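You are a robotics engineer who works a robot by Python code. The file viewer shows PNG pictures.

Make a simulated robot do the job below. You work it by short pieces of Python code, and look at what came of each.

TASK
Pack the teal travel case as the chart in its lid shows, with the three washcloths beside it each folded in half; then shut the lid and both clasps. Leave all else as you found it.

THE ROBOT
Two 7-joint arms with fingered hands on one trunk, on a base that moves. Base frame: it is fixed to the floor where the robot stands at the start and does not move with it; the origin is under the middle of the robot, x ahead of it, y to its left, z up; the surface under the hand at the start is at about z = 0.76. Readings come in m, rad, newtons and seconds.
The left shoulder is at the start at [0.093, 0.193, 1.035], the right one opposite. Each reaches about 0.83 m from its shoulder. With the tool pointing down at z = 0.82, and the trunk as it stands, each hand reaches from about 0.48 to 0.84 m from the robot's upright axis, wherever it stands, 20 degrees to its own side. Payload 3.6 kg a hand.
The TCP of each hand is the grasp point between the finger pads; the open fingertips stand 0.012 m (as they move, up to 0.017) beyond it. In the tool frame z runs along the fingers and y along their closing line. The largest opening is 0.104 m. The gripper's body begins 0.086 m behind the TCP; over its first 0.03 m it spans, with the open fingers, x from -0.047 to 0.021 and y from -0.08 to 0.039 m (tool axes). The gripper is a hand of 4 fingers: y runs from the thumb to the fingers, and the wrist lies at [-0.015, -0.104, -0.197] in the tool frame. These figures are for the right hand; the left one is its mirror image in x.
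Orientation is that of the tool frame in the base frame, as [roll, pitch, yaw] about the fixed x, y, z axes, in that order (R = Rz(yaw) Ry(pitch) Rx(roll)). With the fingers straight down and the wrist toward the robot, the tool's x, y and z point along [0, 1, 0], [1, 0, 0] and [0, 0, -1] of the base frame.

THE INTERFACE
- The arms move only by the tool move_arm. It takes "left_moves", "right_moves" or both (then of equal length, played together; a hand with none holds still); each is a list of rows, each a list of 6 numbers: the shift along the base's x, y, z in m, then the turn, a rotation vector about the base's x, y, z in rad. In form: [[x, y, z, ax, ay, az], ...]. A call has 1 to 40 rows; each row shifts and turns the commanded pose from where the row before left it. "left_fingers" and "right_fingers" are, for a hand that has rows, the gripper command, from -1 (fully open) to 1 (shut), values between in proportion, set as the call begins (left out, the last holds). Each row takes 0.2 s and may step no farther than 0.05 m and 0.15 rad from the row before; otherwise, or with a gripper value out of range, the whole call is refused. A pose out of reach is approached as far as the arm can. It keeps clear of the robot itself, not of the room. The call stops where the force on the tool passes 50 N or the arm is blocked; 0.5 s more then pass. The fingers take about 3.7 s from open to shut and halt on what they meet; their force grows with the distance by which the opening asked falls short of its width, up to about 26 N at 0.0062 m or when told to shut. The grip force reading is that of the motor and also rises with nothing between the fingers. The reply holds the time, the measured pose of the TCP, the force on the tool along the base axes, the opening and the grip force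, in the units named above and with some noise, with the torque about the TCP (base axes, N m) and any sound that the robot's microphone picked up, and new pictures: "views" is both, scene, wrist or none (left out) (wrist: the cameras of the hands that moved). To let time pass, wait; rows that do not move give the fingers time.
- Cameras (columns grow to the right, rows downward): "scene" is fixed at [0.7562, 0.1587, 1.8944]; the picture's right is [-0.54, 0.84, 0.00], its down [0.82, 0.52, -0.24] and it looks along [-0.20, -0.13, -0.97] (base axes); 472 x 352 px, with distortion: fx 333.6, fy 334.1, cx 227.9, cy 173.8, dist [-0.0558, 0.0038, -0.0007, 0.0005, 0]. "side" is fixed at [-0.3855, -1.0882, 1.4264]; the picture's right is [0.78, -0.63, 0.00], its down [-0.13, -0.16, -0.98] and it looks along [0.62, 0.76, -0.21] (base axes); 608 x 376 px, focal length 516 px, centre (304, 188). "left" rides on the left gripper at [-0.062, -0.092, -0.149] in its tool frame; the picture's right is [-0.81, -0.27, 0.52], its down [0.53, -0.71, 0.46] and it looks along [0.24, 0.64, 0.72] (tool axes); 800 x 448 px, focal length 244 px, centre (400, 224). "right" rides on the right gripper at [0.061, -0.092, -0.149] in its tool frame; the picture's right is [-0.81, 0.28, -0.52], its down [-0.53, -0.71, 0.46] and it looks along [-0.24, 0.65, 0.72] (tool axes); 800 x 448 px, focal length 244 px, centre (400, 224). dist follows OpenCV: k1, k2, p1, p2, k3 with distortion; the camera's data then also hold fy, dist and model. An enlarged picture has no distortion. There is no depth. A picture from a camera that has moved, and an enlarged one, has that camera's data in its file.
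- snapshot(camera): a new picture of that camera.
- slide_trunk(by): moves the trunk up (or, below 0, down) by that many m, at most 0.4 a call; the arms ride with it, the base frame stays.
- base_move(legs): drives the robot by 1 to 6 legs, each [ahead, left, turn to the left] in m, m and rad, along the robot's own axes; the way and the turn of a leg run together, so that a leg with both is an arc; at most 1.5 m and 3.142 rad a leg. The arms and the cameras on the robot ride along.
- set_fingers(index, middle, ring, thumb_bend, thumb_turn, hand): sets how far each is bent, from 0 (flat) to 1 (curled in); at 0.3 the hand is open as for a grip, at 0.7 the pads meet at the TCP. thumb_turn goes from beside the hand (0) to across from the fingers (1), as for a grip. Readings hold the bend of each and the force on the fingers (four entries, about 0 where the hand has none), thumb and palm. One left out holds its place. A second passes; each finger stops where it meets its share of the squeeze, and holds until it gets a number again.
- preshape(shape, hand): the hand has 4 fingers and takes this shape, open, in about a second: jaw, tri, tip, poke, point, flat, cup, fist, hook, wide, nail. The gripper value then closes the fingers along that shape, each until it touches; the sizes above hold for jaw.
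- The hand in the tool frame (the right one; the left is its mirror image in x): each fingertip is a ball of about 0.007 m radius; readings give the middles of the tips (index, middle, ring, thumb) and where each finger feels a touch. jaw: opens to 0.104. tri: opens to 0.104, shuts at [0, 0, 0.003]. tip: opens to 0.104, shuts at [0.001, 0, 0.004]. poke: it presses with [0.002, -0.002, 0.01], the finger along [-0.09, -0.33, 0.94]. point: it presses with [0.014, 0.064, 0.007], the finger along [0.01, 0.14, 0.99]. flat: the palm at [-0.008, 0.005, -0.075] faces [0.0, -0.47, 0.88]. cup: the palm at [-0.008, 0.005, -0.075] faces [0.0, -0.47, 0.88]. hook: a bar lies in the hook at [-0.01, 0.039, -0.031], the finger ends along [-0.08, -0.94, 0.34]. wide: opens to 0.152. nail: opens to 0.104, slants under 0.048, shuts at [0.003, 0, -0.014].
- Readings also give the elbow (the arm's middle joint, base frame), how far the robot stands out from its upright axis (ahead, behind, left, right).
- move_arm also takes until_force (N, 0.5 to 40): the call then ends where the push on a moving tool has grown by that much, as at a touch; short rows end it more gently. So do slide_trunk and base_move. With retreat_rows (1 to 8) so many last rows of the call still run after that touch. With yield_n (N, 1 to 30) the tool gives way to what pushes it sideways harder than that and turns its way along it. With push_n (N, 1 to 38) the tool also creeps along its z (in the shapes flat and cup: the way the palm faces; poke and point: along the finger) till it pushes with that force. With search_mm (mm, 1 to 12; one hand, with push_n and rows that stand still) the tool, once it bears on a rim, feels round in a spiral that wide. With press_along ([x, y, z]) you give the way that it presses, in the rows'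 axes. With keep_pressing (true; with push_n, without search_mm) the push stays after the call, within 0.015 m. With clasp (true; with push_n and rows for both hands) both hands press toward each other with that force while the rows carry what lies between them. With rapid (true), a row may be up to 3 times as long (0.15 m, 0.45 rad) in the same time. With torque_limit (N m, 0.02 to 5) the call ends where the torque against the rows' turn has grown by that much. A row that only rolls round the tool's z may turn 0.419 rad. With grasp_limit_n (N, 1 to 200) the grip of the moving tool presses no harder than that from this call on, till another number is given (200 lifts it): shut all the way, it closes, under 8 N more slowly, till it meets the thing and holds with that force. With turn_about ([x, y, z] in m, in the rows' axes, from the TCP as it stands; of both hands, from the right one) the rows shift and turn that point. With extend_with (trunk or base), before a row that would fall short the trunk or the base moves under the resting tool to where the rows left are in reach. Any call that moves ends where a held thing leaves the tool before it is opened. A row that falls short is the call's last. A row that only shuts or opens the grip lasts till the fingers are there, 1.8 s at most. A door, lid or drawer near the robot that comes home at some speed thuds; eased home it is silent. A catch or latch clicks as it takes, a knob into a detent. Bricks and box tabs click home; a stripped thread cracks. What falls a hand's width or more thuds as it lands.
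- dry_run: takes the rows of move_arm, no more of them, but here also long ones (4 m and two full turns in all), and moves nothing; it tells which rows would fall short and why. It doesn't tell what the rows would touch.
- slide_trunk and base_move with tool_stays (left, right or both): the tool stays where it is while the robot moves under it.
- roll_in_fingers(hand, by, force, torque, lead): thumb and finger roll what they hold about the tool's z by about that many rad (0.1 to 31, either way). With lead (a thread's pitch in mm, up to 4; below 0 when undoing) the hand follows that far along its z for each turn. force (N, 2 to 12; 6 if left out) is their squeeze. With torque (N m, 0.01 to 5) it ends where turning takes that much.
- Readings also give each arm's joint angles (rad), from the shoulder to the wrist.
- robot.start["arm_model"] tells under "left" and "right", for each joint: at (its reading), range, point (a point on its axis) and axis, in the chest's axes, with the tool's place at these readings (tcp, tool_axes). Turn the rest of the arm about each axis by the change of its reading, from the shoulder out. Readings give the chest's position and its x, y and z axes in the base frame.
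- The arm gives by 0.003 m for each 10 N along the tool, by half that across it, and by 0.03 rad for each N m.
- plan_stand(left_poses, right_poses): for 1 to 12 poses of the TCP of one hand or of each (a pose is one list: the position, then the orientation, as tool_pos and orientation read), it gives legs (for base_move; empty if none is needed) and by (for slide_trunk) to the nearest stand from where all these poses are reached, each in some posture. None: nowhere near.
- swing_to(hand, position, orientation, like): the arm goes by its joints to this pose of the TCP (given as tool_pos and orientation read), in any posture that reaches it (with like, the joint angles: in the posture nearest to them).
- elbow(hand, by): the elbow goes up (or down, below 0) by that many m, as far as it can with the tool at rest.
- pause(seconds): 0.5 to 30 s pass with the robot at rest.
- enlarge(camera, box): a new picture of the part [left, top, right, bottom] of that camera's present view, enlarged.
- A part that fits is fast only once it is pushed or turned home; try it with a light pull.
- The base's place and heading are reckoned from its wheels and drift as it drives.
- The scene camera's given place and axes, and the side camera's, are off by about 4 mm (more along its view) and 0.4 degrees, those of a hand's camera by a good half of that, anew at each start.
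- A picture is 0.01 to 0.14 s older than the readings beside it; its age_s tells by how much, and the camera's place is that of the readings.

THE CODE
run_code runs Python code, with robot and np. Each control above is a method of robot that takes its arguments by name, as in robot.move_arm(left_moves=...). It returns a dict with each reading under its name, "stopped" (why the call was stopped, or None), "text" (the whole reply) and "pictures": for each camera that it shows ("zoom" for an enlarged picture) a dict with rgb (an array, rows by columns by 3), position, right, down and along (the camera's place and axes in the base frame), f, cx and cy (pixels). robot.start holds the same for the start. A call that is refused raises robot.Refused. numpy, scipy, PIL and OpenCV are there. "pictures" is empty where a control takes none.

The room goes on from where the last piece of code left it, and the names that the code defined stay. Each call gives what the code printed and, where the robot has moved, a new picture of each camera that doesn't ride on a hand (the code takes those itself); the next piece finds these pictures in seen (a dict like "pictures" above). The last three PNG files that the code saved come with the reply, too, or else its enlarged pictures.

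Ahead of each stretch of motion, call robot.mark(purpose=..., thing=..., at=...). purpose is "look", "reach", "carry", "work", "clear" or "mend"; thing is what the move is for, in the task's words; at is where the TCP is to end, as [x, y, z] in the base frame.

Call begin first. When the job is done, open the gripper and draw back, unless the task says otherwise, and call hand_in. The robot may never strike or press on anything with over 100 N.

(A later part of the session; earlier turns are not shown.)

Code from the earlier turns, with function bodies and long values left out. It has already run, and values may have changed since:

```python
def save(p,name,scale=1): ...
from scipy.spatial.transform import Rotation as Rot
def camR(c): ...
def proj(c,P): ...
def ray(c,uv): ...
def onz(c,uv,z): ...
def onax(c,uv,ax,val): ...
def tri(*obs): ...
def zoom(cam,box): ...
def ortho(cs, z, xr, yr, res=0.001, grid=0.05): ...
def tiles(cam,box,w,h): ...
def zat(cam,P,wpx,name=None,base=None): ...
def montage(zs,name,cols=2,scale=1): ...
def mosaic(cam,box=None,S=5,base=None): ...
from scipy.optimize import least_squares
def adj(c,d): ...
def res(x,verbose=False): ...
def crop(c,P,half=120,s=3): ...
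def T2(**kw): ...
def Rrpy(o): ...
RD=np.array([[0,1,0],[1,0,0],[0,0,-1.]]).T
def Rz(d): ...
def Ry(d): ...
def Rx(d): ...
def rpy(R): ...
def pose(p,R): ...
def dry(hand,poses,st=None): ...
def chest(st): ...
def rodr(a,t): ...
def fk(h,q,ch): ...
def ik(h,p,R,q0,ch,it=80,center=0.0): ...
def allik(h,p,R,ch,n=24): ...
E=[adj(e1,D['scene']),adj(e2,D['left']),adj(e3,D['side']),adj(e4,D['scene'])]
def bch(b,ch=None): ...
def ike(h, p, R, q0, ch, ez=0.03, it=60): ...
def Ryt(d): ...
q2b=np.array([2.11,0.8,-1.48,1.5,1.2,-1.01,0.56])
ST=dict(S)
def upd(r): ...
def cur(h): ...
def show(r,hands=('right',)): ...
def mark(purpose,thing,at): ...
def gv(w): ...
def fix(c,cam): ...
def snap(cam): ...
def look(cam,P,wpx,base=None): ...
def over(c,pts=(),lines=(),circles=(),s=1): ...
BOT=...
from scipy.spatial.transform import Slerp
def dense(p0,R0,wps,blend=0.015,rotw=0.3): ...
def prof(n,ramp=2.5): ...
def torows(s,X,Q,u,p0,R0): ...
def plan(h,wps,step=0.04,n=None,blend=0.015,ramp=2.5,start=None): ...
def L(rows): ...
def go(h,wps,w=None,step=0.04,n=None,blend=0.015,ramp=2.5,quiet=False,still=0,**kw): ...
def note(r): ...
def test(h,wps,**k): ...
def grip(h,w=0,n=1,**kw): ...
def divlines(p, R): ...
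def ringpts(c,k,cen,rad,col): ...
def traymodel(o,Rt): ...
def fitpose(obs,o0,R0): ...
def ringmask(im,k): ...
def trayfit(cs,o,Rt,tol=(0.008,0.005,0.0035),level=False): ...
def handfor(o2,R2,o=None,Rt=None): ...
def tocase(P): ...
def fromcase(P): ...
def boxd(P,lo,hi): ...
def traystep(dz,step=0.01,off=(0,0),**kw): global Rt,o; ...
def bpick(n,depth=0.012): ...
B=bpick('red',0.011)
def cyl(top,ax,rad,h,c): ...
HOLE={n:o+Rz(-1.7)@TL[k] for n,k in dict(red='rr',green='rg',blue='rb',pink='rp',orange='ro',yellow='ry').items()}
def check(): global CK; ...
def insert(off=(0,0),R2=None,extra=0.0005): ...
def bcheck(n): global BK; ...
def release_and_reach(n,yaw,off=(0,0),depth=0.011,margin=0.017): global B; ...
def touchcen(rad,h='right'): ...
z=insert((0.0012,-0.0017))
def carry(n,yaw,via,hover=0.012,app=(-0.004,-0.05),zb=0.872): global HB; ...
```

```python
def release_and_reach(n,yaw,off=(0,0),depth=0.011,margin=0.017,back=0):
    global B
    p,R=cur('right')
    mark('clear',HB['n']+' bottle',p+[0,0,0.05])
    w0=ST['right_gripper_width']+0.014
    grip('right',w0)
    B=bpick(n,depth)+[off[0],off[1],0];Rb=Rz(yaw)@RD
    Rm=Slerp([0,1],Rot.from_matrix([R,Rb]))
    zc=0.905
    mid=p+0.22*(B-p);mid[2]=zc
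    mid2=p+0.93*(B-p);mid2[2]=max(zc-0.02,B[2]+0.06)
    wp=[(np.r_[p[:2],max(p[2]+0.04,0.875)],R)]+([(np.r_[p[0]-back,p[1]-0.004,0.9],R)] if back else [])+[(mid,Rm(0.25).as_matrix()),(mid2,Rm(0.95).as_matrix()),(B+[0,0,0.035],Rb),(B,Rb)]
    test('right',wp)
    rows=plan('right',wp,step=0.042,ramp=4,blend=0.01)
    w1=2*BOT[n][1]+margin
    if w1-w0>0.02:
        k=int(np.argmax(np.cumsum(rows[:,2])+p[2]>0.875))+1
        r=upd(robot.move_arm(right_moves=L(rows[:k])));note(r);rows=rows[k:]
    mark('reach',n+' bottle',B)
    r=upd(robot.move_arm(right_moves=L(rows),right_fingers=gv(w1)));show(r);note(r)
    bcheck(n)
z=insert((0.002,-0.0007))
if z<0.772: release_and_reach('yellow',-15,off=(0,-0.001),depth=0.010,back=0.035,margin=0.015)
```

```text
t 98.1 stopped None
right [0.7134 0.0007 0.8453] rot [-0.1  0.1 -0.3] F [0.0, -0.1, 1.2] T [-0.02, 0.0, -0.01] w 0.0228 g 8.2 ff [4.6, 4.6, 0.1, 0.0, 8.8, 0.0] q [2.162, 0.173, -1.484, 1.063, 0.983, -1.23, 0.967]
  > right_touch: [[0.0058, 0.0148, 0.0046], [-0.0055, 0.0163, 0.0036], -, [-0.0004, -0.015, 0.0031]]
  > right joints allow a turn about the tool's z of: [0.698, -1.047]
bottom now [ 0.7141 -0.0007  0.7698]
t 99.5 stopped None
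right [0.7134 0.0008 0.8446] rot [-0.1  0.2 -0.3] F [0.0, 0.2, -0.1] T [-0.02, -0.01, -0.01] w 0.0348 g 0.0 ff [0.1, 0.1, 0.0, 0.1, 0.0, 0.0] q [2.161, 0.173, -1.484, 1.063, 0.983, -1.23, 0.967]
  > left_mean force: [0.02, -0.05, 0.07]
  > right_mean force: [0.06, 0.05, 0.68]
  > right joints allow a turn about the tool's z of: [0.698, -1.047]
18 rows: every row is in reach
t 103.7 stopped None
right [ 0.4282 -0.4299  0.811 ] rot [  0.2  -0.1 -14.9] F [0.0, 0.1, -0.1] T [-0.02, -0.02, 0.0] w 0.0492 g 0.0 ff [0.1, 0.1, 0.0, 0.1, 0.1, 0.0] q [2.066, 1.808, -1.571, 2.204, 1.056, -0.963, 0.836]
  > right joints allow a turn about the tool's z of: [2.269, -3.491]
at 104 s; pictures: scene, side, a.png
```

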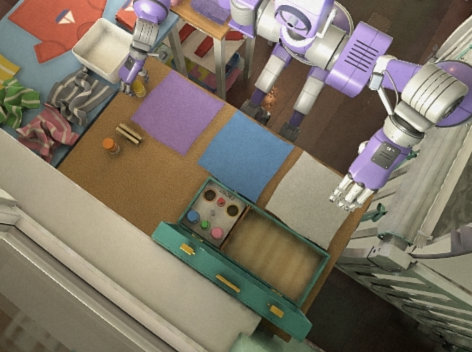

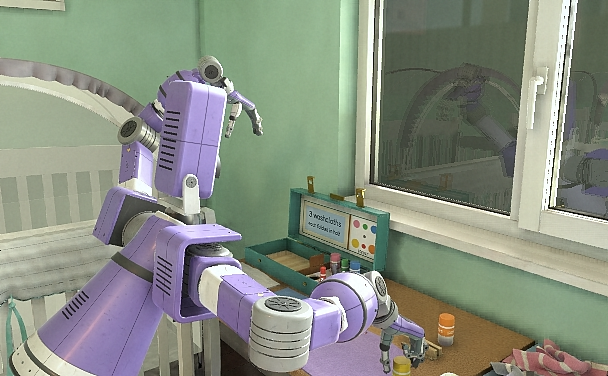

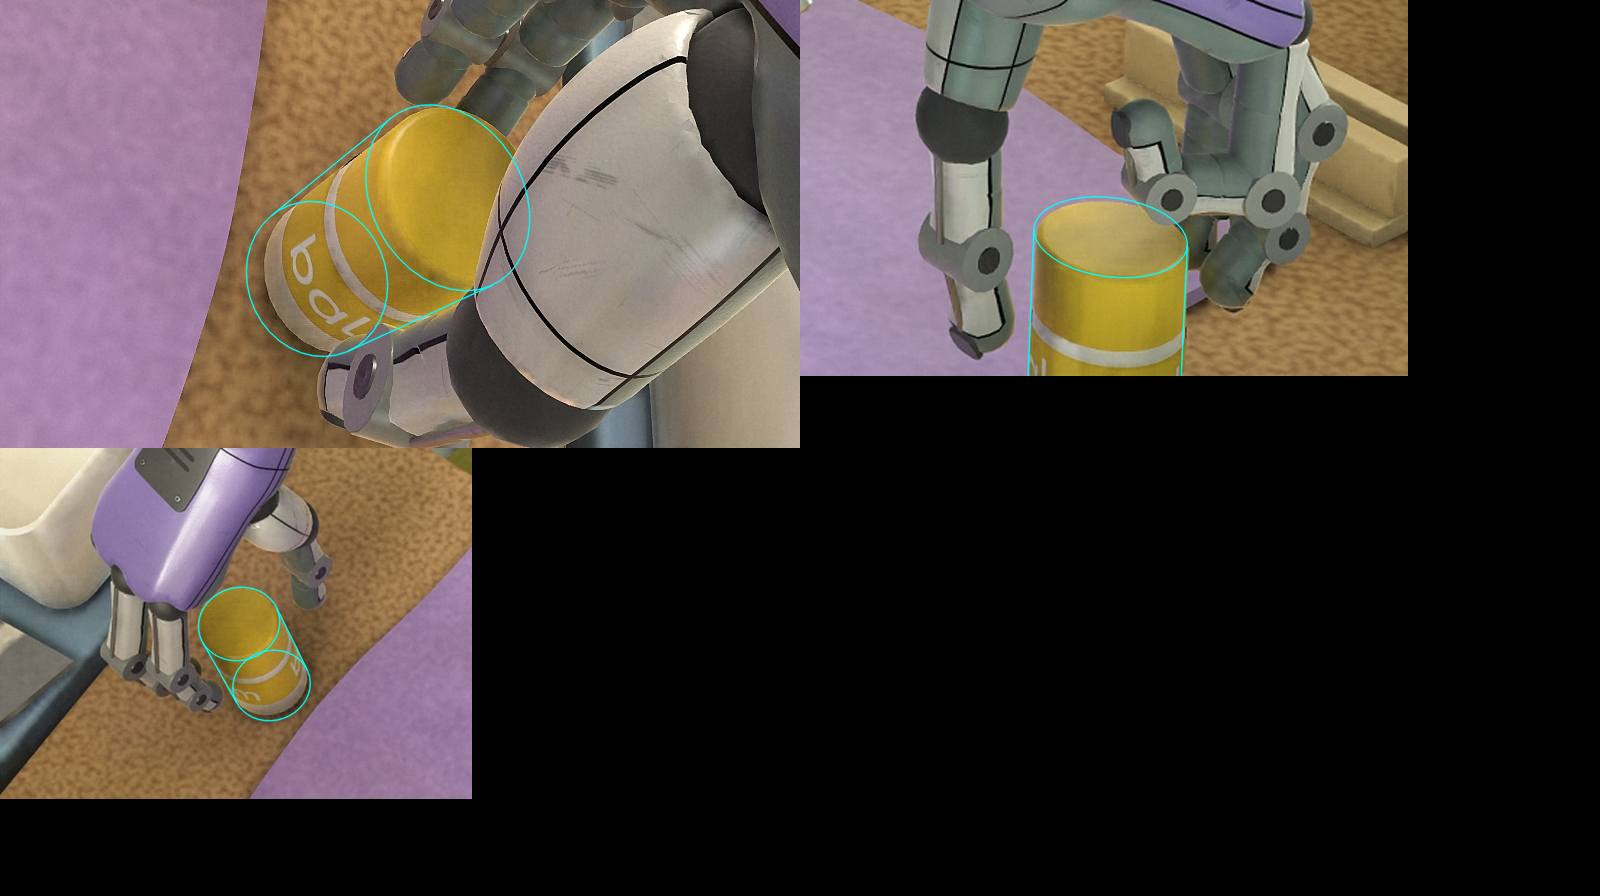

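```python
r=grip('right',0,grasp_limit_n=8)
if sum(t is not None for t in ST['right_touch'])>=3: carry('yellow',17,(0.025,0.05),app=(-0.012,-0.04),zb=0.868)
```

```text
t 105.2 stopped None
right [ 0.4281 -0.43    0.8109] rot [  0.2  -0.2 -15. ] F [-0.1, 0.2, 0.2] T [-0.05, -0.01, -0.01] w 0.0292 g 5.5 ff [2.5, 4.2, 0.0, 0.0, 6.6, 0.0] q [2.066, 1.808, -1.571, 2.206, 1.054, -0.963, 0.836]
  > left_mean force: [0.12, -0.04, -0.15]
  > right_mean force: [-0.01, 0.17, 0.06]
  > right_touch: [[0.0055, 0.0167, 0.0038], [-0.0063, 0.0191, 0.0054], -, [-0.0003, -0.018, 0.003]]
  > right joints allow a turn about the tool's z of: [2.269, -3.491]
centre in tool [-0.0028  0.0004  0.    ] target [0.6227 0.0987 0.8599]
19 rows: every row is in reach
t 109.6 stopped None
right [0.6227 0.1003 0.8592] rot [ 0.2 -0.2  2.1] F [0.0, 0.3, -0.8] T [-0.03, -0.02, -0.02] w 0.0296 g 7.7 ff [3.3, 5.6, 0.0, 0.0, 8.5, 0.0] q [2.19, 0.072, -1.504, 1.346, 0.934, -1.419, 1.265]
  > right_touch: [[0.0069, 0.0166, 0.0039], [-0.0069, 0.0176, 0.0033], -, [0.0001, -0.0182, 0.0032]]
  > right joints allow a turn about the tool's z of: [0.873, -1.745]
bottom [0.6232 0.0975 0.8083] hole [0.6232 0.0959 0.797 ] touch centre [-0.0018  0.0001  0.    ]
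at 110 s; pictures: scene, side, a.png
```

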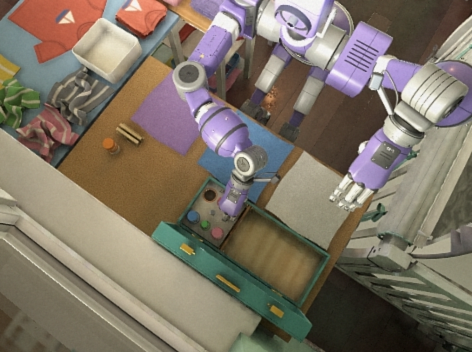

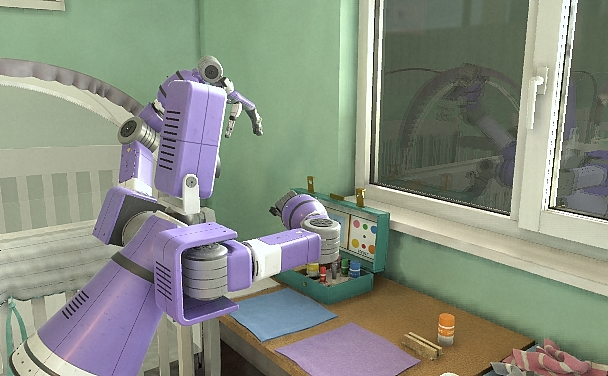

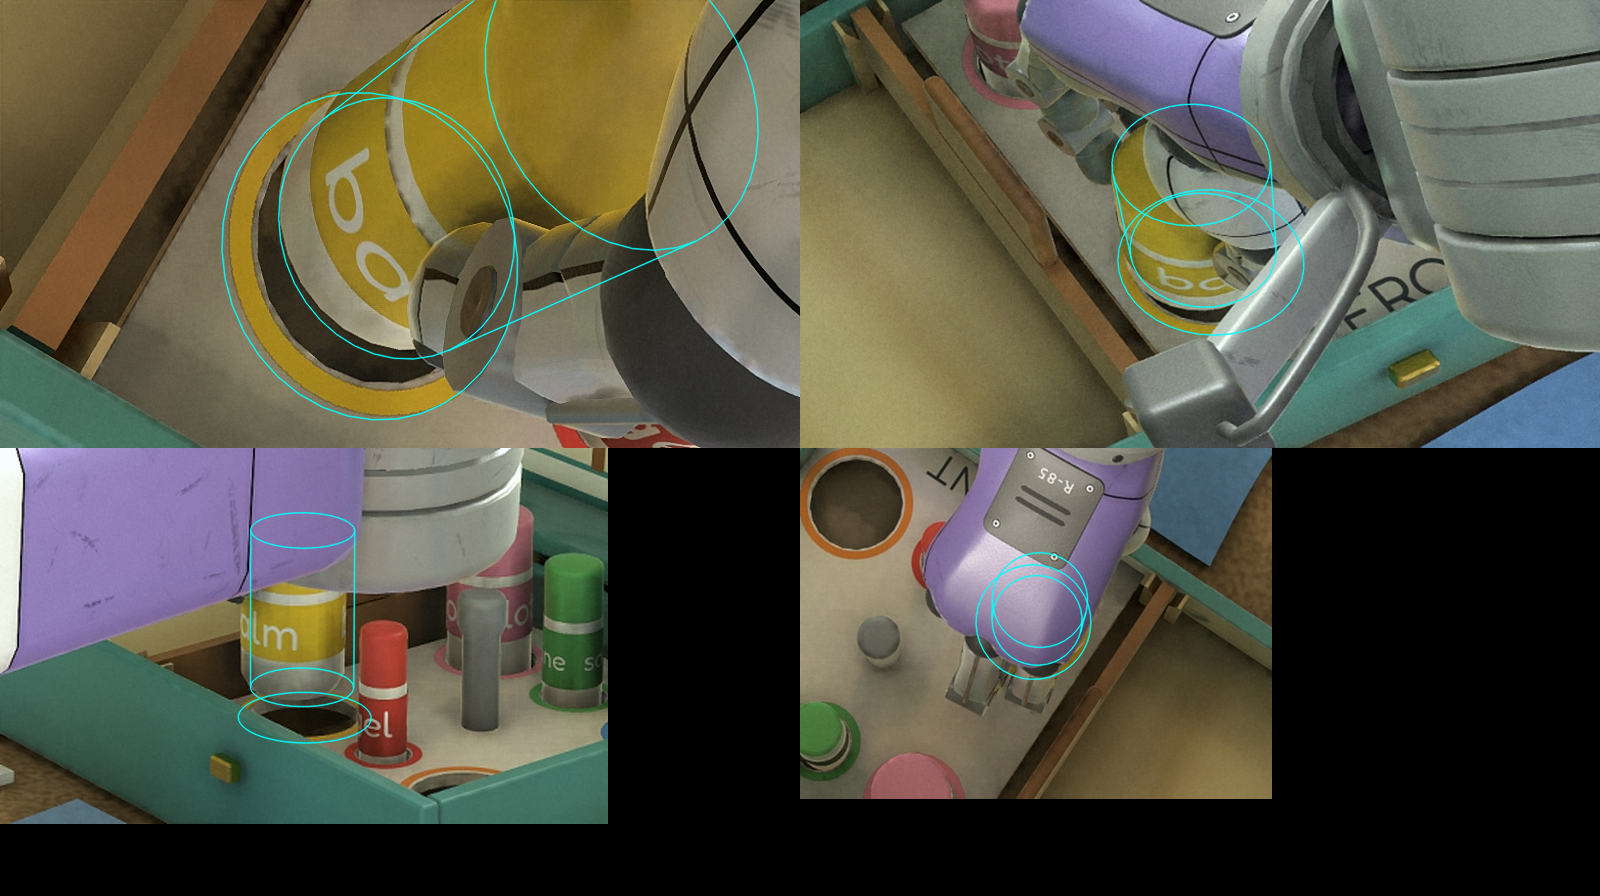

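```python
z=insert((0.0012,-0.0022))
if z<0.772: release_and_reach('orange',-15,off=(0.0005,-0.002),depth=0.011,margin=0.015)
```

```text
t 111.6 stopped None
right [0.6245 0.0961 0.8203] rot [ 0.2 -0.3  2.1] F [-0.1, 0.4, 0.4] T [-0.03, -0.03, 0.0] w 0.03 g 7.8 ff [3.3, 5.6, 0.0, 0.0, 8.7, 0.1] q [2.136, 0.084, -1.557, 1.349, 0.887, -1.358, 1.3]
  > right_touch: [[0.0071, 0.0171, 0.0039], [-0.0071, 0.0184, 0.0037], -, [-0.0008, -0.0192, 0.0026]]
  > right joints allow a turn about the tool's z of: [0.873, -1.745]
bottom now [0.6251 0.0933 0.7694]
t 113.1 stopped None
right [0.6243 0.096  0.8201] rot [ 0.3 -0.3  2.1] F [-0.1, 0.1, -0.1] T [-0.01, -0.03, 0.0] w 0.0428 g 0.2 ff [0.1, 0.0, 0.0, 0.1, 0.0, 0.0] q [2.136, 0.084, -1.557, 1.349, 0.888, -1.358, 1.3]
  > left_mean force: [0.14, -0.03, -0.05]
  > right_mean force: [-0.02, 0.15, 0.1]
  > right joints allow a turn about the tool's z of: [0.873, -1.745]
17 rows: every row is in reach
t 117.1 stopped None
right [ 0.6604 -0.3811  0.8216] rot [ -0.    0.3 -15. ] F [-0.1, 0.1, 0.0] T [-0.02, -0.02, 0.0] w 0.0512 g 0.1 ff [0.0, 0.0, 0.0, 0.1, 0.0, 0.1] q [2.056, 1.028, -1.417, 1.401, 1.084, -1.082, 0.73]
  > right joints allow a turn about the tool's z of: [1.571, -1.222]
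at 117 s; pictures: scene, side, a.png
```

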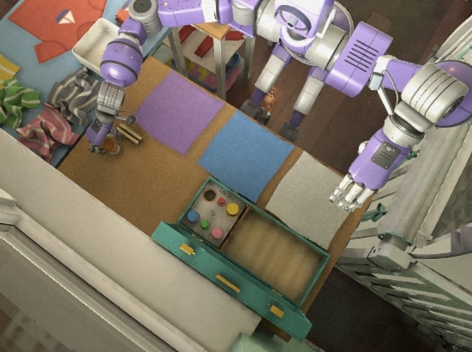

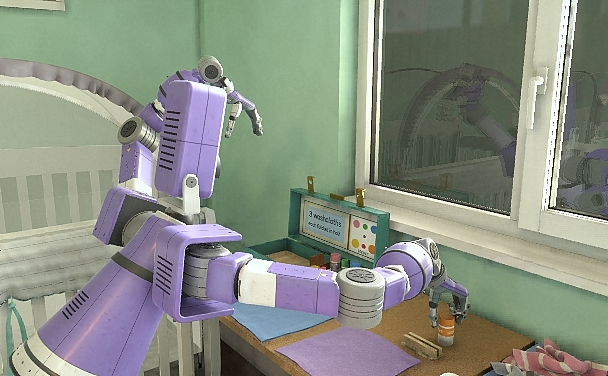

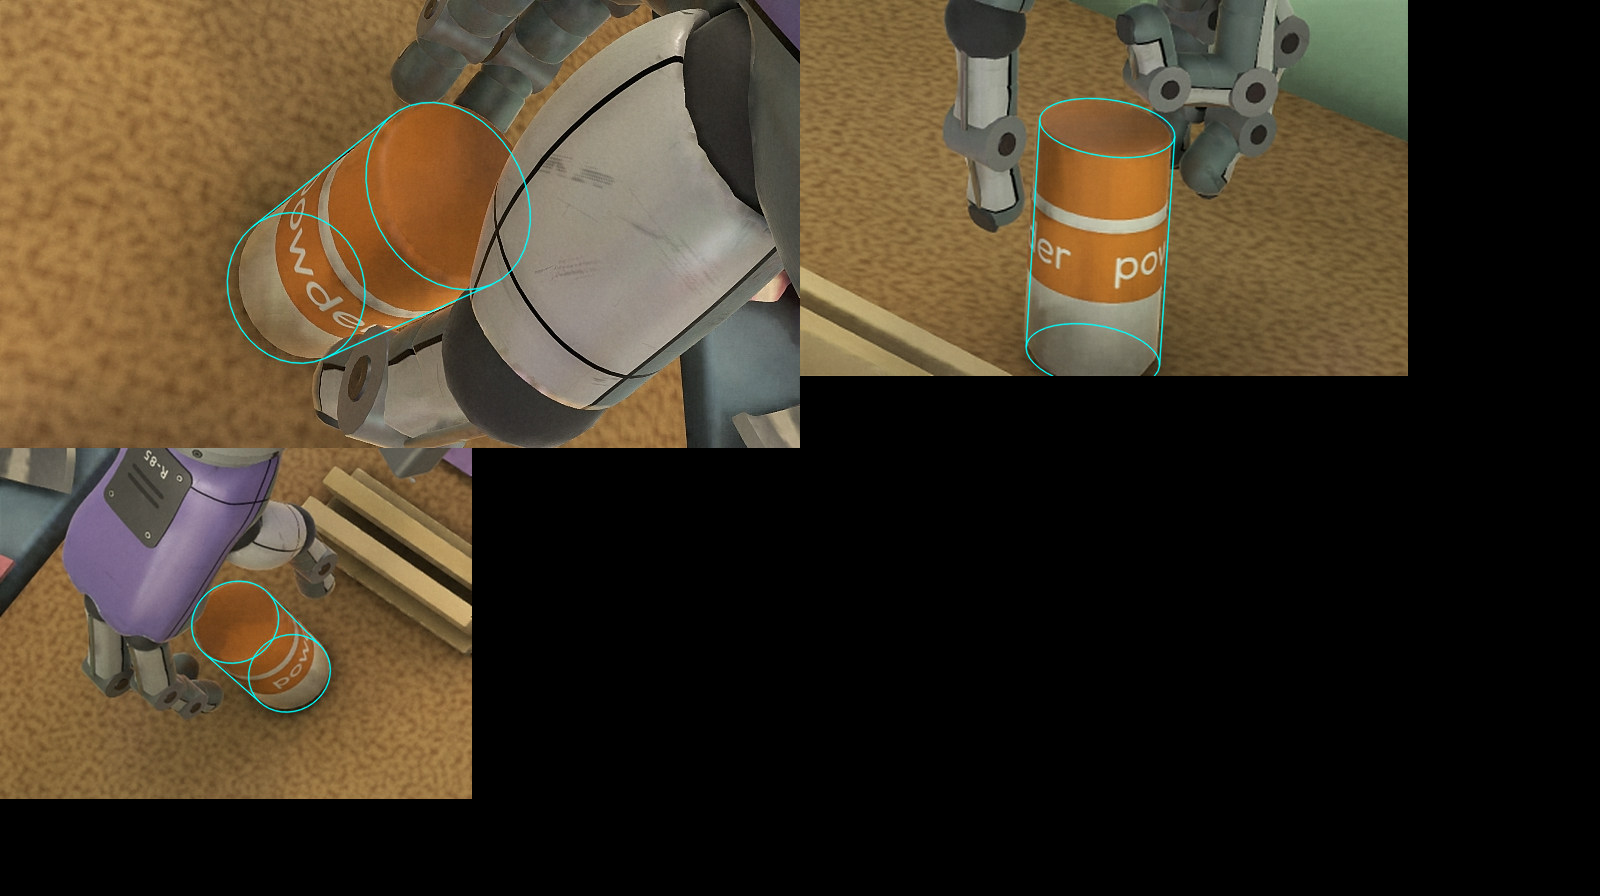

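```python
_tc=touchcen
def touchcen(rad,h='right'):
    c=_tc(rad,h);c[0]*=0.3;return c
r=grip('right',0,grasp_limit_n=8)
if sum(t is not None for t in ST['right_touch'])>=3: carry('orange',11,(-0.005,0.05),app=(-0.003,-0.04),zb=0.85)
```

```text
t 118.8 stopped None
right [ 0.6604 -0.381   0.822 ] rot [  0.    0.2 -15. ] F [0.0, 0.1, 0.1] T [-0.03, -0.01, -0.01] w 0.0304 g 5.9 ff [2.8, 4.0, 0.0, 0.0, 6.5, 0.0] q [2.056, 1.028, -1.417, 1.401, 1.082, -1.084, 0.73]
  > left_mean force: [0.12, 0.07, -0.06]
  > right_mean force: [-0.01, 0.04, 0.1]
  > right_touch: [[0.0074, 0.0171, 0.0046], [-0.0066, 0.0177, 0.0041], -, [-0.0002, -0.0187, 0.003]]
  > right joints allow a turn about the tool's z of: [1.571, -1.222]
centre in tool [-0.0003  0.0001  0.    ] target [0.6205 0.004  0.871 ]
14 rows: every row is in reach
t 122.3 stopped None
right [0.6213 0.0043 0.8708] rot [ 0.   0.1 -4. ] F [-0.1, 0.3, -0.3] T [-0.04, -0.02, -0.01] w 0.0288 g 7.9 ff [3.2, 5.1, 0.0, 0.1, 8.4, 0.0] q [2.196, 0.33, -1.48, 1.574, 0.948, -1.491, 1.311]
  > right_touch: [[0.0062, 0.0176, 0.0043], [-0.0083, 0.0166, 0.0045], -, [-0.0011, -0.0196, 0.0028]]
  > right joints allow a turn about the tool's z of: [1.396, -2.094]
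bottom [0.6215 0.0039 0.8088] hole [0.6205 0.0036 0.797 ] touch centre [ 0.     -0.0003  0.    ]
at 122 s; pictures: scene, side, a.png
```

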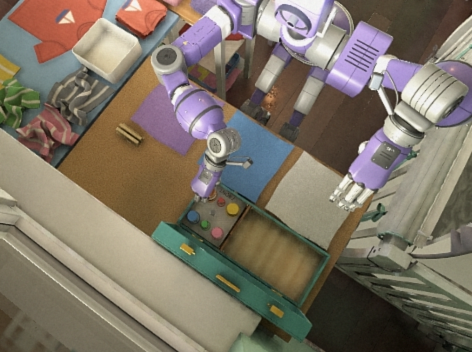

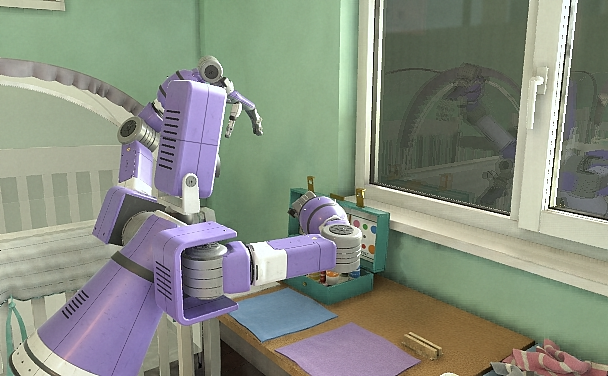

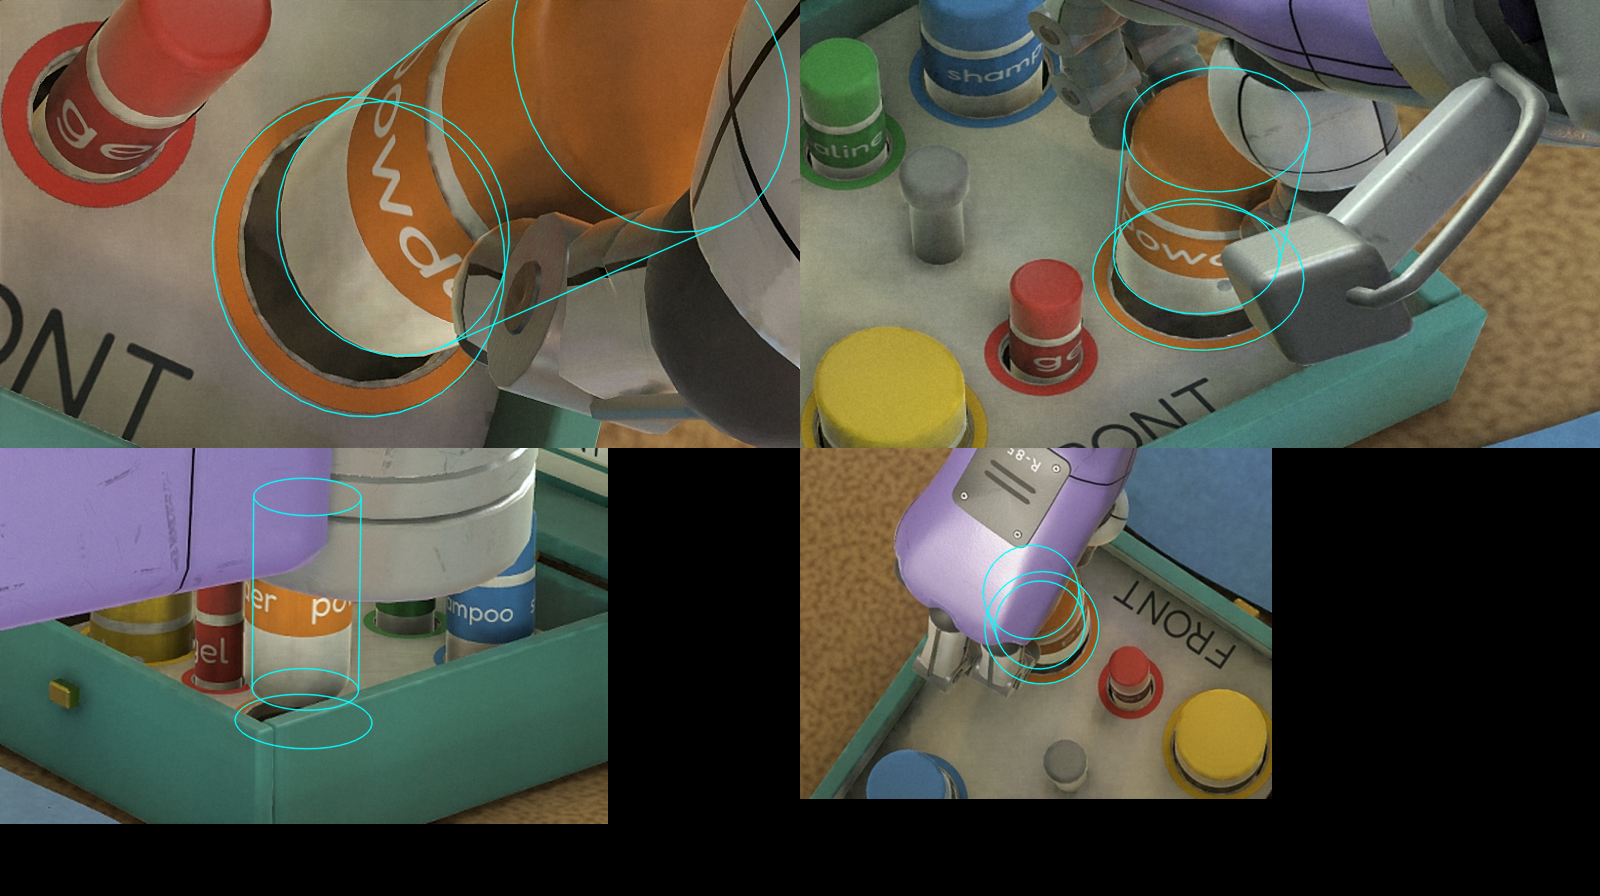

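```python
z=insert((0.0015,-0.0005))
if z<0.772:
    p,R=cur('right');mark('clear','orange bottle',p+[0,0,0.05]);grip('right',ST['right_gripper_width']+0.014)
check()
print({k:ST[k] for k in ('chest position','chest axes','trunk travel left (down, up)','left_joint angles','right_joint angles','stands out')})
```

```text
t 124.3 stopped None
right [0.6217 0.0033 0.8316] rot [ 0.1  0.1 -4. ] F [0.0, 0.8, 1.4] T [-0.05, -0.01, -0.02] w 0.0292 g 8.0 ff [3.1, 5.7, 0.1, 0.1, 9.1, 0.0] q [2.152, 0.337, -1.534, 1.581, 0.901, -1.433, 1.353]
  > right_touch: [[0.0057, 0.0163, 0.0045], [-0.0083, 0.0171, 0.0037], -, [-0.0004, -0.019, 0.0019]]
  > right joints allow a turn about the tool's z of: [1.396, -2.094]
bottom now [0.6219 0.0031 0.7696]
t 125.8 stopped None
right [0.6215 0.0032 0.8311] rot [ 0.   0.1 -4. ] F [-0.2, 0.2, -0.1] T [-0.02, -0.04, -0.01] w 0.042 g 0.1 ff [0.1, 0.0, 0.0, 0.0, 0.0, 0.1] q [2.152, 0.337, -1.536, 1.581, 0.901, -1.433, 1.351]
  > left_mean force: [0.13, 0.18, -0.14]
  > right_mean force: [0.1, 0.36, 0.42]
  > right joints allow a turn about the tool's z of: [1.396, -2.094]
bottom [0.6217 0.0028 0.7691] hole [0.6205 0.0036 0.797 ] touch centre [-0.0005 -0.0002  0.    ]
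{'chest position': [0.0766, 0.0, 1.0493], 'chest axes': [[0.8093, 0.0, -0.5874], [0.0, 1.0, 0.0], [0.5874, 0.0, 0.8093]], 'trunk travel left (down, up)': [-0.266, 0.27], 'left_joint angles': [0.201, 2.351, 1.225, 1.276, 1.892, -1.689, 0.442], 'right_joint angles': [2.152, 0.337, -1.536, 1.581, 0.901, -1.433, 1.351], 'stands out': [0.68, 0.29, 0.47, 0.33]}
at 126 s; pictures: scene, side, a.png
```

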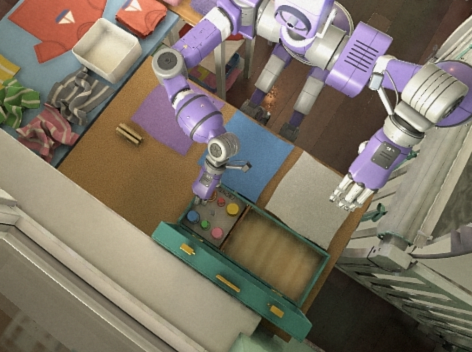

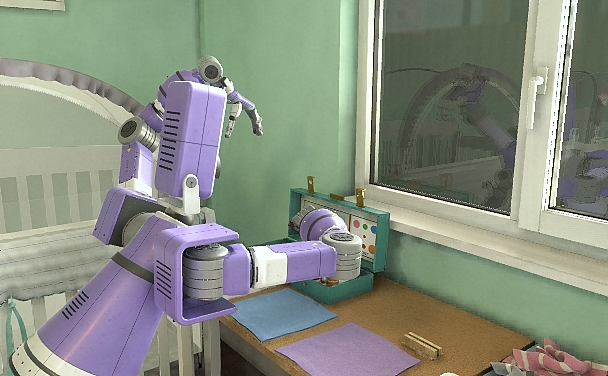

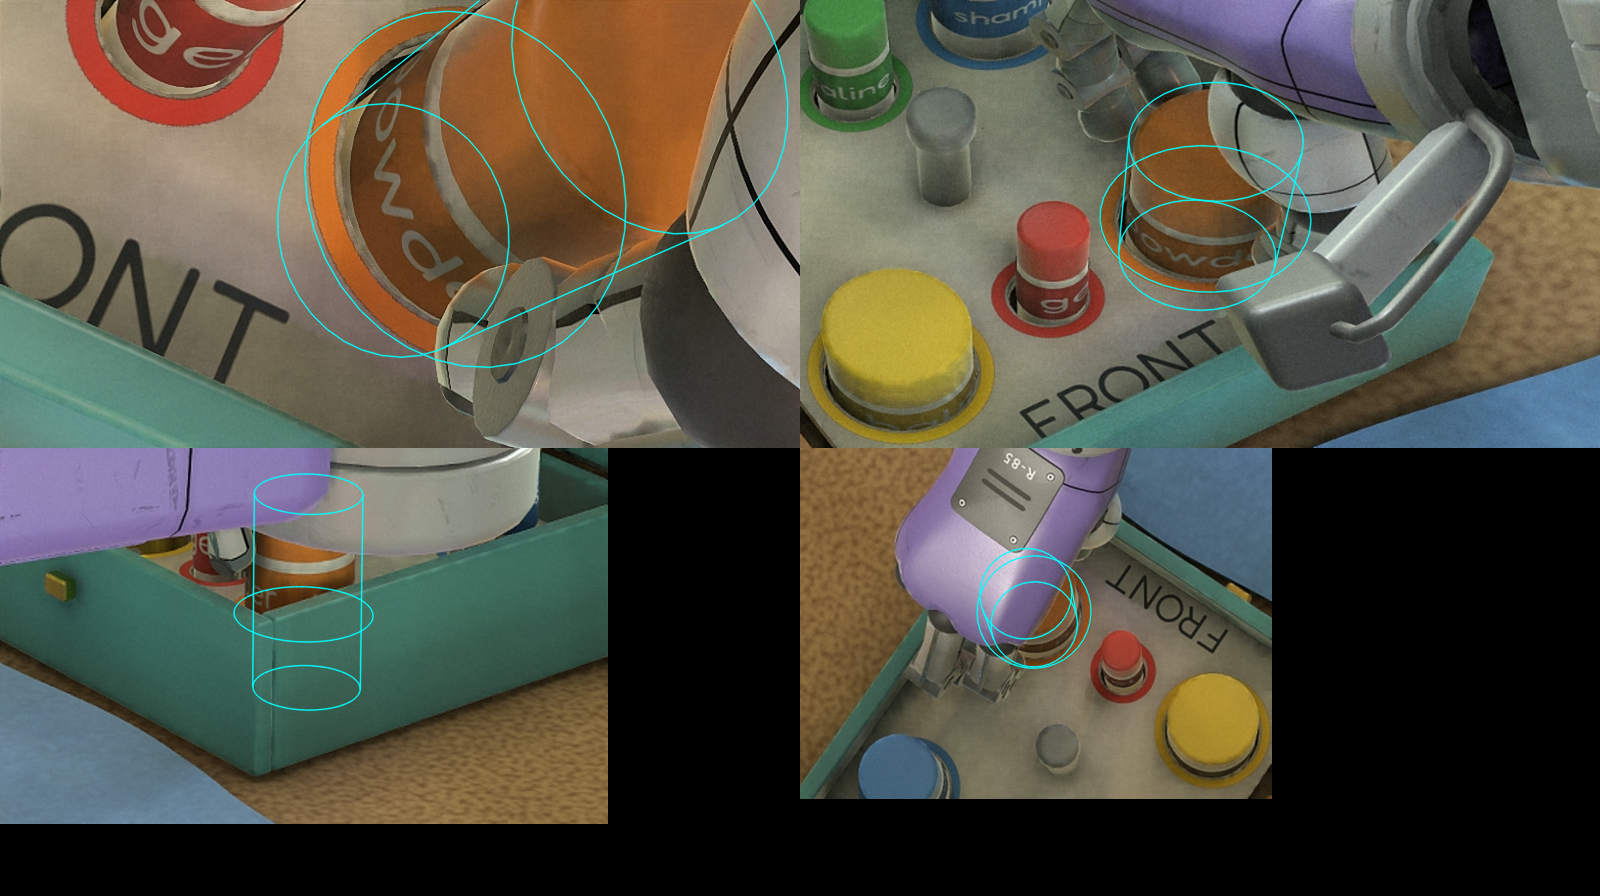

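```python
for uv in [(690,535),(790,510),(860,470),(940,440),(860,440),(940,412)]:
    print('hoop',onax(E[0],np.array(uv)/2,0,0.47))
for uv in [(310,165),(250,105),(150,70),(20,45)]:
    print('hoop side',onax(E[2],np.array(uv)/2,0,0.47))
e5=fix(zoom('side',[0,0,250,200]),'side');e6=fix(zoom('scene',[330,0,472,240]),'scene');e7=fix(zoom('left',[0,200,440,448]),'left')
montage([e5,e6,e7],'a.png',scale=1.2)
```

```text
hoop [0.47   0.6288 0.8922]
hoop [0.47   0.5955 1.0716]
hoop [0.47   0.5558 1.1947]
hoop [0.47   0.5349 1.2829]
hoop [0.47   0.5282 1.2322]
hoop [0.47   0.5129 1.3105]
hoop side [0.47   1.0717 1.2724]
hoop side [0.47   1.3725 1.3798]
hoop side [0.47   2.0746 1.4562]
hoop side [0.47   3.6536 1.5546]
at 126 s; pictures: a.png
```

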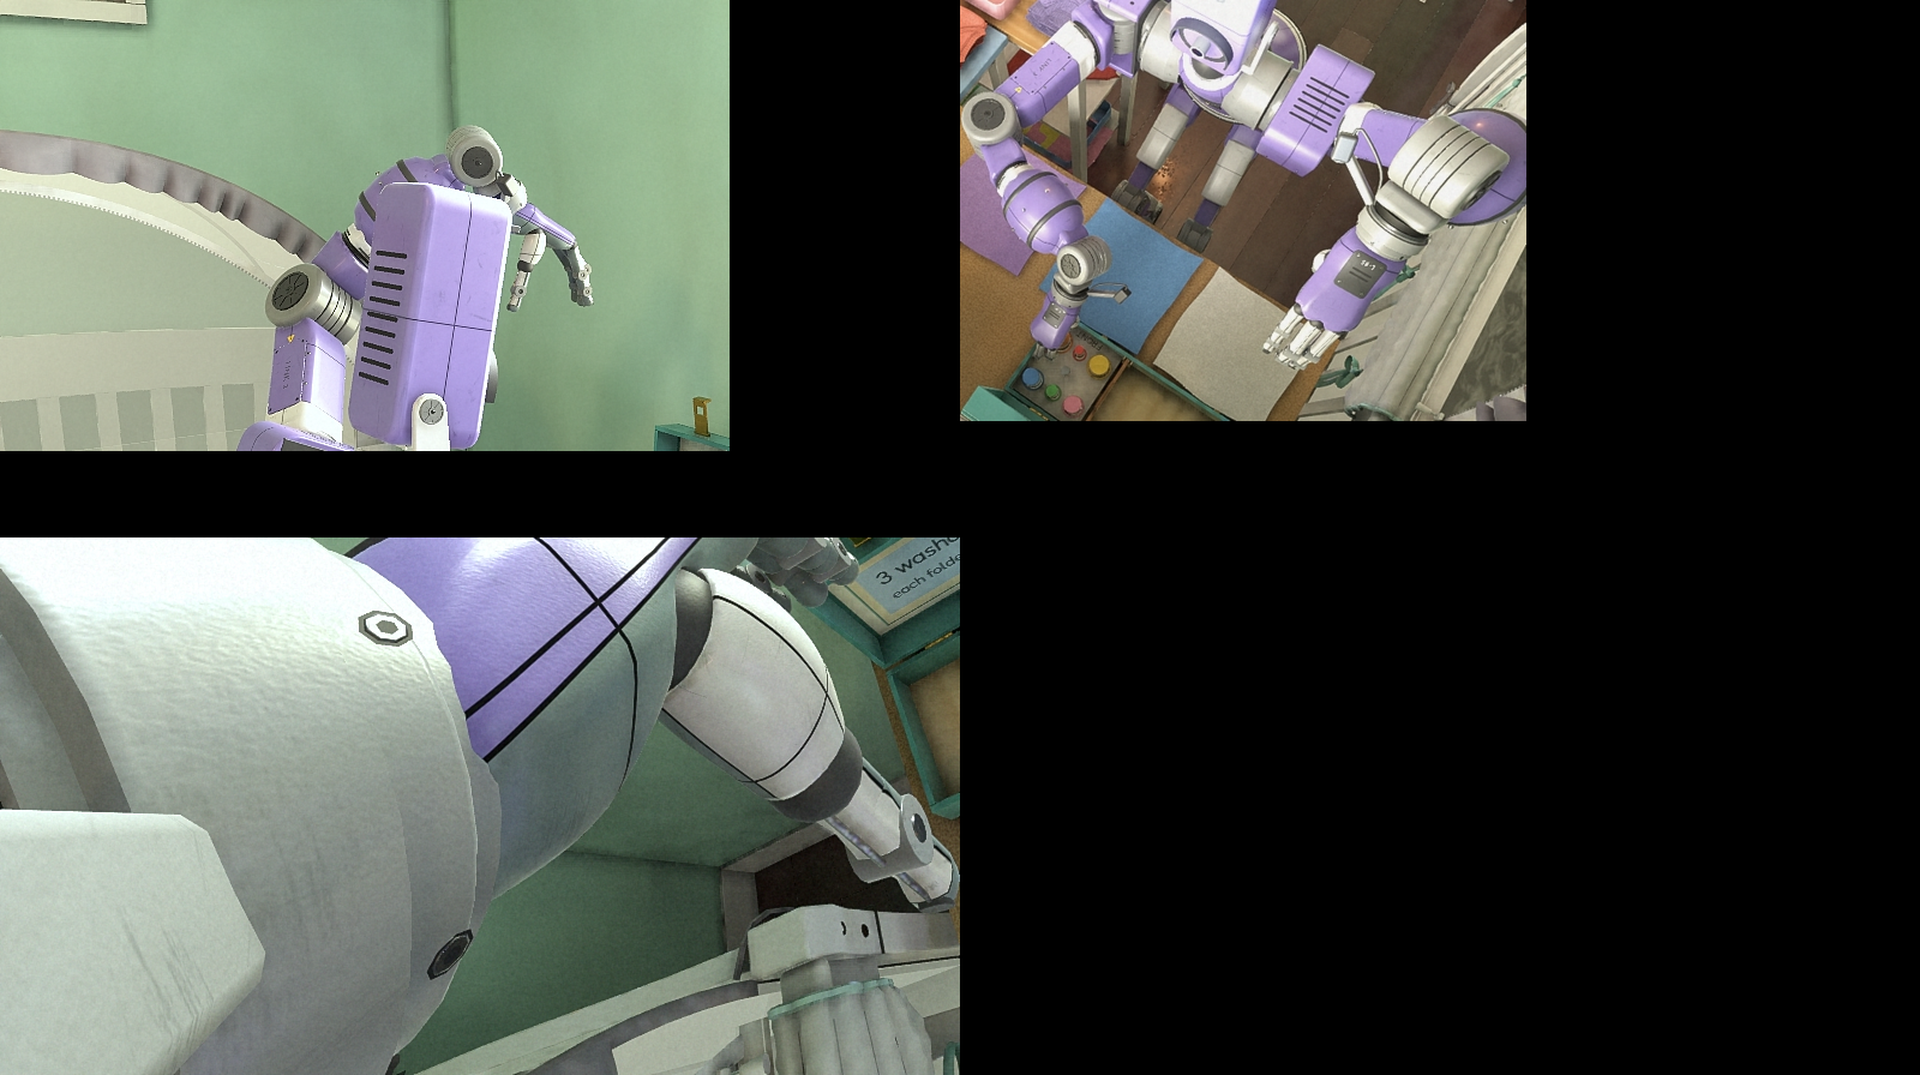

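```python
def pair(c,yaw,z,d=0.10,R=None):
    Rr=Rz(yaw)@(RD if R is None else R);e=Rz(yaw)@np.array([0,1.,0]);c=np.r_[c[:2],z]
    return (c+d*e,Rr),(c-d*e,Rr)
def torobot(b,P,R):
    # world pose -> the same pose relative to the present stand, were the base at b
    x,y,th=ST['robot x, y, heading'];Q=Rz(np.degrees(th))@Rz(b[2]).T
    return Q@(np.array(P)-[b[0],b[1],0])+[x,y,0],Q@R
def dry2(seq):
    a={}
    for i,h in enumerate(('left','right')):
        p,R=cur(h);rows=[]
        for s in seq:
            q,Q=s[i];rows.append(list(np.array(q)-p)+list(Rot.from_matrix(Q@R.T).as_rotvec()));p=np.array(q);R=Q
        a[h+'_moves']=L(rows)
    t=robot.dry_run(**a)['text'];return ' | '.join(l[:230] for l in t.split('\n') if 'fingertips' not in l)
def stand_test(b,c,yaw,zs):
    seq=[[torobot(b,*x) for x in pair(c,yaw,z)] for z in zs]
    out=dry2(seq)
    el=[]
    for i,h in enumerate(('left','right')):
        x=pair(c,yaw,zs[-1])[i]
        q0=np.array([-0.5,2.2,1.0,1.5,1.3,-0.9,0.6]) if h=='left' else q2b
        q,e=ike(h,x[0],x[1],q0,bch(b,chest(ST)),0.06 if h=='left' else 0);el.append((np.round(fk(h,q,bch(b,chest(ST)))[2][3],2),round(e,3),np.round(q,1)))
    print(b,out,'\n     ',el)
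CB=np.array([0.425,0.029]);CW=np.array([0.433,0.311]);CP=np.array([0.415,-0.268]);CC=np.array([0.708,0.282])
print('blue')
for b in [(0,0,0),(-0.05,0,0),(-0.1,0,0)]: stand_test(b,CB,-2.6,[0.95,0.772])
print('place')
for b in [(0,0,10),(0.06,0.04,0),(0.06,0.04,8),(0.06,0.08,5),(0.1,0.04,10)]: stand_test(b,CC,-1.8,[0.95,0.80])
print('white')
for b in [(0,0,0),(0,0,15),(-0.05,0.05,10),(-0.08,0.05,15),(-0.08,0.1,8)]: stand_test(b,CW,-2.6,[0.95,0.772])
print('purple')
for b in [(0,0,0),(0,0,-15),(-0.05,0,-20),(-0.05,-0.05,-15)]: stand_test(b,CP,-2.6,[0.95,0.772])
```

```text
blue
(0, 0, 0) left hand would fall short: row 2 (row 2: joint 4 at its end (1 is at the shoulder); short by 0.112 m and 0.0 rad; another posture of the arm reaches the last pose; with extend_with the robot looks for a place from which the rows  
      [(array([0.31, 0.41, 1.08]), np.float64(0.003), array([-0.7,  2.3,  1. ,  2.5,  0.7, -1.3,  1.8])), (array([ 0.36, -0.36,  1.04]), np.float64(0.0), array([ 2.2,  0.7, -1.9,  2.5,  0.7, -1.6,  1.9]))]
(-0.05, 0, 0) every row is in reach 
      [(array([0.27, 0.4 , 1.1 ]), np.float64(0.0), array([-0.6,  2.3,  0.9,  2.3,  0.7, -1.1,  1.7])), (array([ 0.31, -0.36,  1.04]), np.float64(0.0), array([ 2.2,  0.7, -1.9,  2.3,  0.8, -1.5,  1.8]))]
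(-0.1, 0, 0) every row is in reach 
      [(array([0.23, 0.39, 1.1 ]), np.float64(0.0), array([-0.6,  2.4,  1. ,  2.1,  0.8, -1. ,  1.6])), (array([ 0.26, -0.36,  1.04]), np.float64(0.0), array([ 2.2,  0.6, -1.8,  2.1,  0.8, -1.4,  1.7]))]
place
(0, 0, 10) left hand would fall short: row 1, 2 (row 1: joint 2 at its end (1 is at the shoulder); short by 0.043 m and 0.017 rad; another posture of the arm reaches the last pose; with extend_with the robot looks for a place from which the  
      [(array([0.3 , 0.4 , 1.02]), np.float64(0.016), array([-1. ,  2.5,  1.6,  0.9,  1.5, -0.8,  0.1])), (array([ 0.41, -0.05,  1.03]), np.float64(0.0), array([ 2.2, -0.2, -1.8,  0.6,  1.2, -1.1,  1.2]))]
(0.06, 0.04, 0) every row is in reach 
      [(array([0.35, 0.47, 1.1 ]), np.float64(0.0), array([-0.5,  2.2,  0.8,  1.5,  1.5, -0.6,  0.6])), (array([ 0.46, -0.08,  1.04]), np.float64(0.0), array([ 2.2, -0.1, -1.8,  1. ,  1. , -1.2,  1.3]))]
(0.06, 0.04, 8) every row is in reach 
      [(array([0.34, 0.46, 1.09]), np.float64(0.0), array([-0.6,  2.4,  0.9,  1.3,  1.6, -0.6,  0.5])), (array([ 0.49, -0.09,  1.04]), np.float64(0.0), array([ 2.2,  0.1, -1.7,  1.2,  1. , -1.3,  1.4]))]
(0.06, 0.08, 5) every row is in reach 
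      [(array([0.35, 0.5 , 1.1 ]), np.float64(0.0), array([-0.6,  2.4,  0.9,  1.4,  1.4, -0.6,  0.7])), (array([ 0.48, -0.09,  1.04]), np.float64(0.0), array([ 2.2,  0.1, -1.7,  1.3,  1. , -1.3,  1.4]))]
(0.1, 0.04, 10) every row is in reach 
      [(array([0.35, 0.49, 1.1 ]), np.float64(0.0), array([-0.6,  2.4,  0.9,  1.5,  1.4, -0.6,  0.7])), (array([ 0.54, -0.11,  1.04]), np.float64(0.0), array([ 2.2,  0.2, -1.7,  1.5,  0.9, -1.4,  1.6]))]
white
(0, 0, 0) every row is in reach 
      [(array([0.06, 0.5 , 1.04]), np.float64(0.0), array([-1.1,  1.4,  1.5,  2.1,  1.2, -0.7,  0.5])), (array([ 0.38, -0.07,  1.04]), np.float64(0.0), array([ 2.2, -0.3, -1.8,  1.6,  1. , -1.6,  2. ]))]
(0, 0, 15) every row is in reach 
      [(array([0.09, 0.51, 1.1 ]), np.float64(0.0), array([-0.3,  2. ,  0.6,  2. ,  1.2, -0.6,  0.7])), (array([ 0.44, -0.06,  1.04]), np.float64(0.0), array([ 2.2,  0. , -1.8,  1.8,  1. , -1.7,  2.2]))]
(-0.05, 0.05, 10) every row is in reach 
      [(array([0.1 , 0.55, 1.1 ]), np.float64(0.0), array([-0.4,  2. ,  0.7,  2. ,  1.1, -0.6,  0.9])), (array([ 0.38, -0.07,  1.04]), np.float64(0.0), array([ 2.2,  0.1, -1.8,  1.8,  0.9, -1.6,  2. ]))]
(-0.08, 0.05, 15) every row is in reach 
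      [(array([0.1 , 0.54, 1.1 ]), np.float64(0.0), array([-0.6,  2.2,  0.8,  1.8,  1.2, -0.6,  0.9])), (array([ 0.37, -0.08,  1.04]), np.float64(0.0), array([ 2.2,  0.2, -1.8,  1.8,  0.9, -1.6,  2. ]))]
(-0.08, 0.1, 8) every row is in reach 
      [(array([0.12, 0.58, 1.1 ]), np.float64(0.0), array([-0.5,  2.1,  0.8,  2. ,  1. , -0.7,  1.1])), (array([ 0.35, -0.08,  1.04]), np.float64(0.0), array([ 2.2,  0.2, -1.8,  1.9,  0.9, -1.5,  1.9]))]
purple
(0, 0, 0) left hand would fall short: row 1, 2 (row 1: joint 2 at its end (1 is at the shoulder); short by 0.257 m and 0.017 rad; another posture of the arm reaches the last pose; with extend_with the robot looks for a place from which the  
      [(array([0.36, 0.35, 0.99]), np.float64(0.169), array([-1.1,  2.5,  1.5,  2.3,  0.7, -1.3,  1.7])), (array([ 0.05, -0.5 ,  1.04]), np.float64(0.0), array([ 2.1,  1.8, -1.7,  2.3,  0.9, -0.9,  0.8]))]
(0, 0, -15) left hand would fall short: row 1, 2 (row 1: joint 2 at its end (1 is at the shoulder); short by 0.148 m and 0.07 rad; another posture of the arm reaches the last pose; with extend_with the robot looks for a place from which the r 
      [(array([0.44, 0.24, 0.99]), np.float64(0.096), array([-1.1,  2.5,  1.5,  2.3,  0.7, -1.6,  1.9])), (array([ 0.06, -0.52,  1.03]), np.float64(0.0), array([ 2.2,  1.3, -1.9,  2.2,  0.9, -0.9,  0.9]))]
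(-0.05, 0, -20) left hand would fall short: row 1, 2 (row 1: joint 2 at its end (1 is at the shoulder); short by 0.096 m and 0.07 rad; another posture of the arm reaches the last pose; with extend_with the robot looks for a place from which the r 
      [(array([0.41, 0.2 , 0.99]), np.float64(0.059), array([-1.1,  2.5,  1.5,  2.2,  0.7, -1.6,  1.9])), (array([ 0.06, -0.51,  1.04]), np.float64(0.0), array([ 2.2,  1. , -1.8,  2. ,  1. , -0.9,  0.9]))]
(-0.05, -0.05, -15) left hand would fall short: row 1, 2 (row 1: joint 2 at its end (1 is at the shoulder); short by 0.075 m and 0.035 rad; another posture of the arm reaches the last pose; with extend_with the robot looks for a place from which the  
      [(array([0.39, 0.19, 0.99]), np.float64(0.047), array([-1.1,  2.5,  1.5,  2.2,  0.7, -1.6,  1.8])), (array([ 0.09, -0.56,  1.04]), np.float64(0.0), array([ 2.2,  1.1, -1.9,  2.1,  0.9, -1. ,  1.1]))]
at 126 s; pictures: scene, side
```

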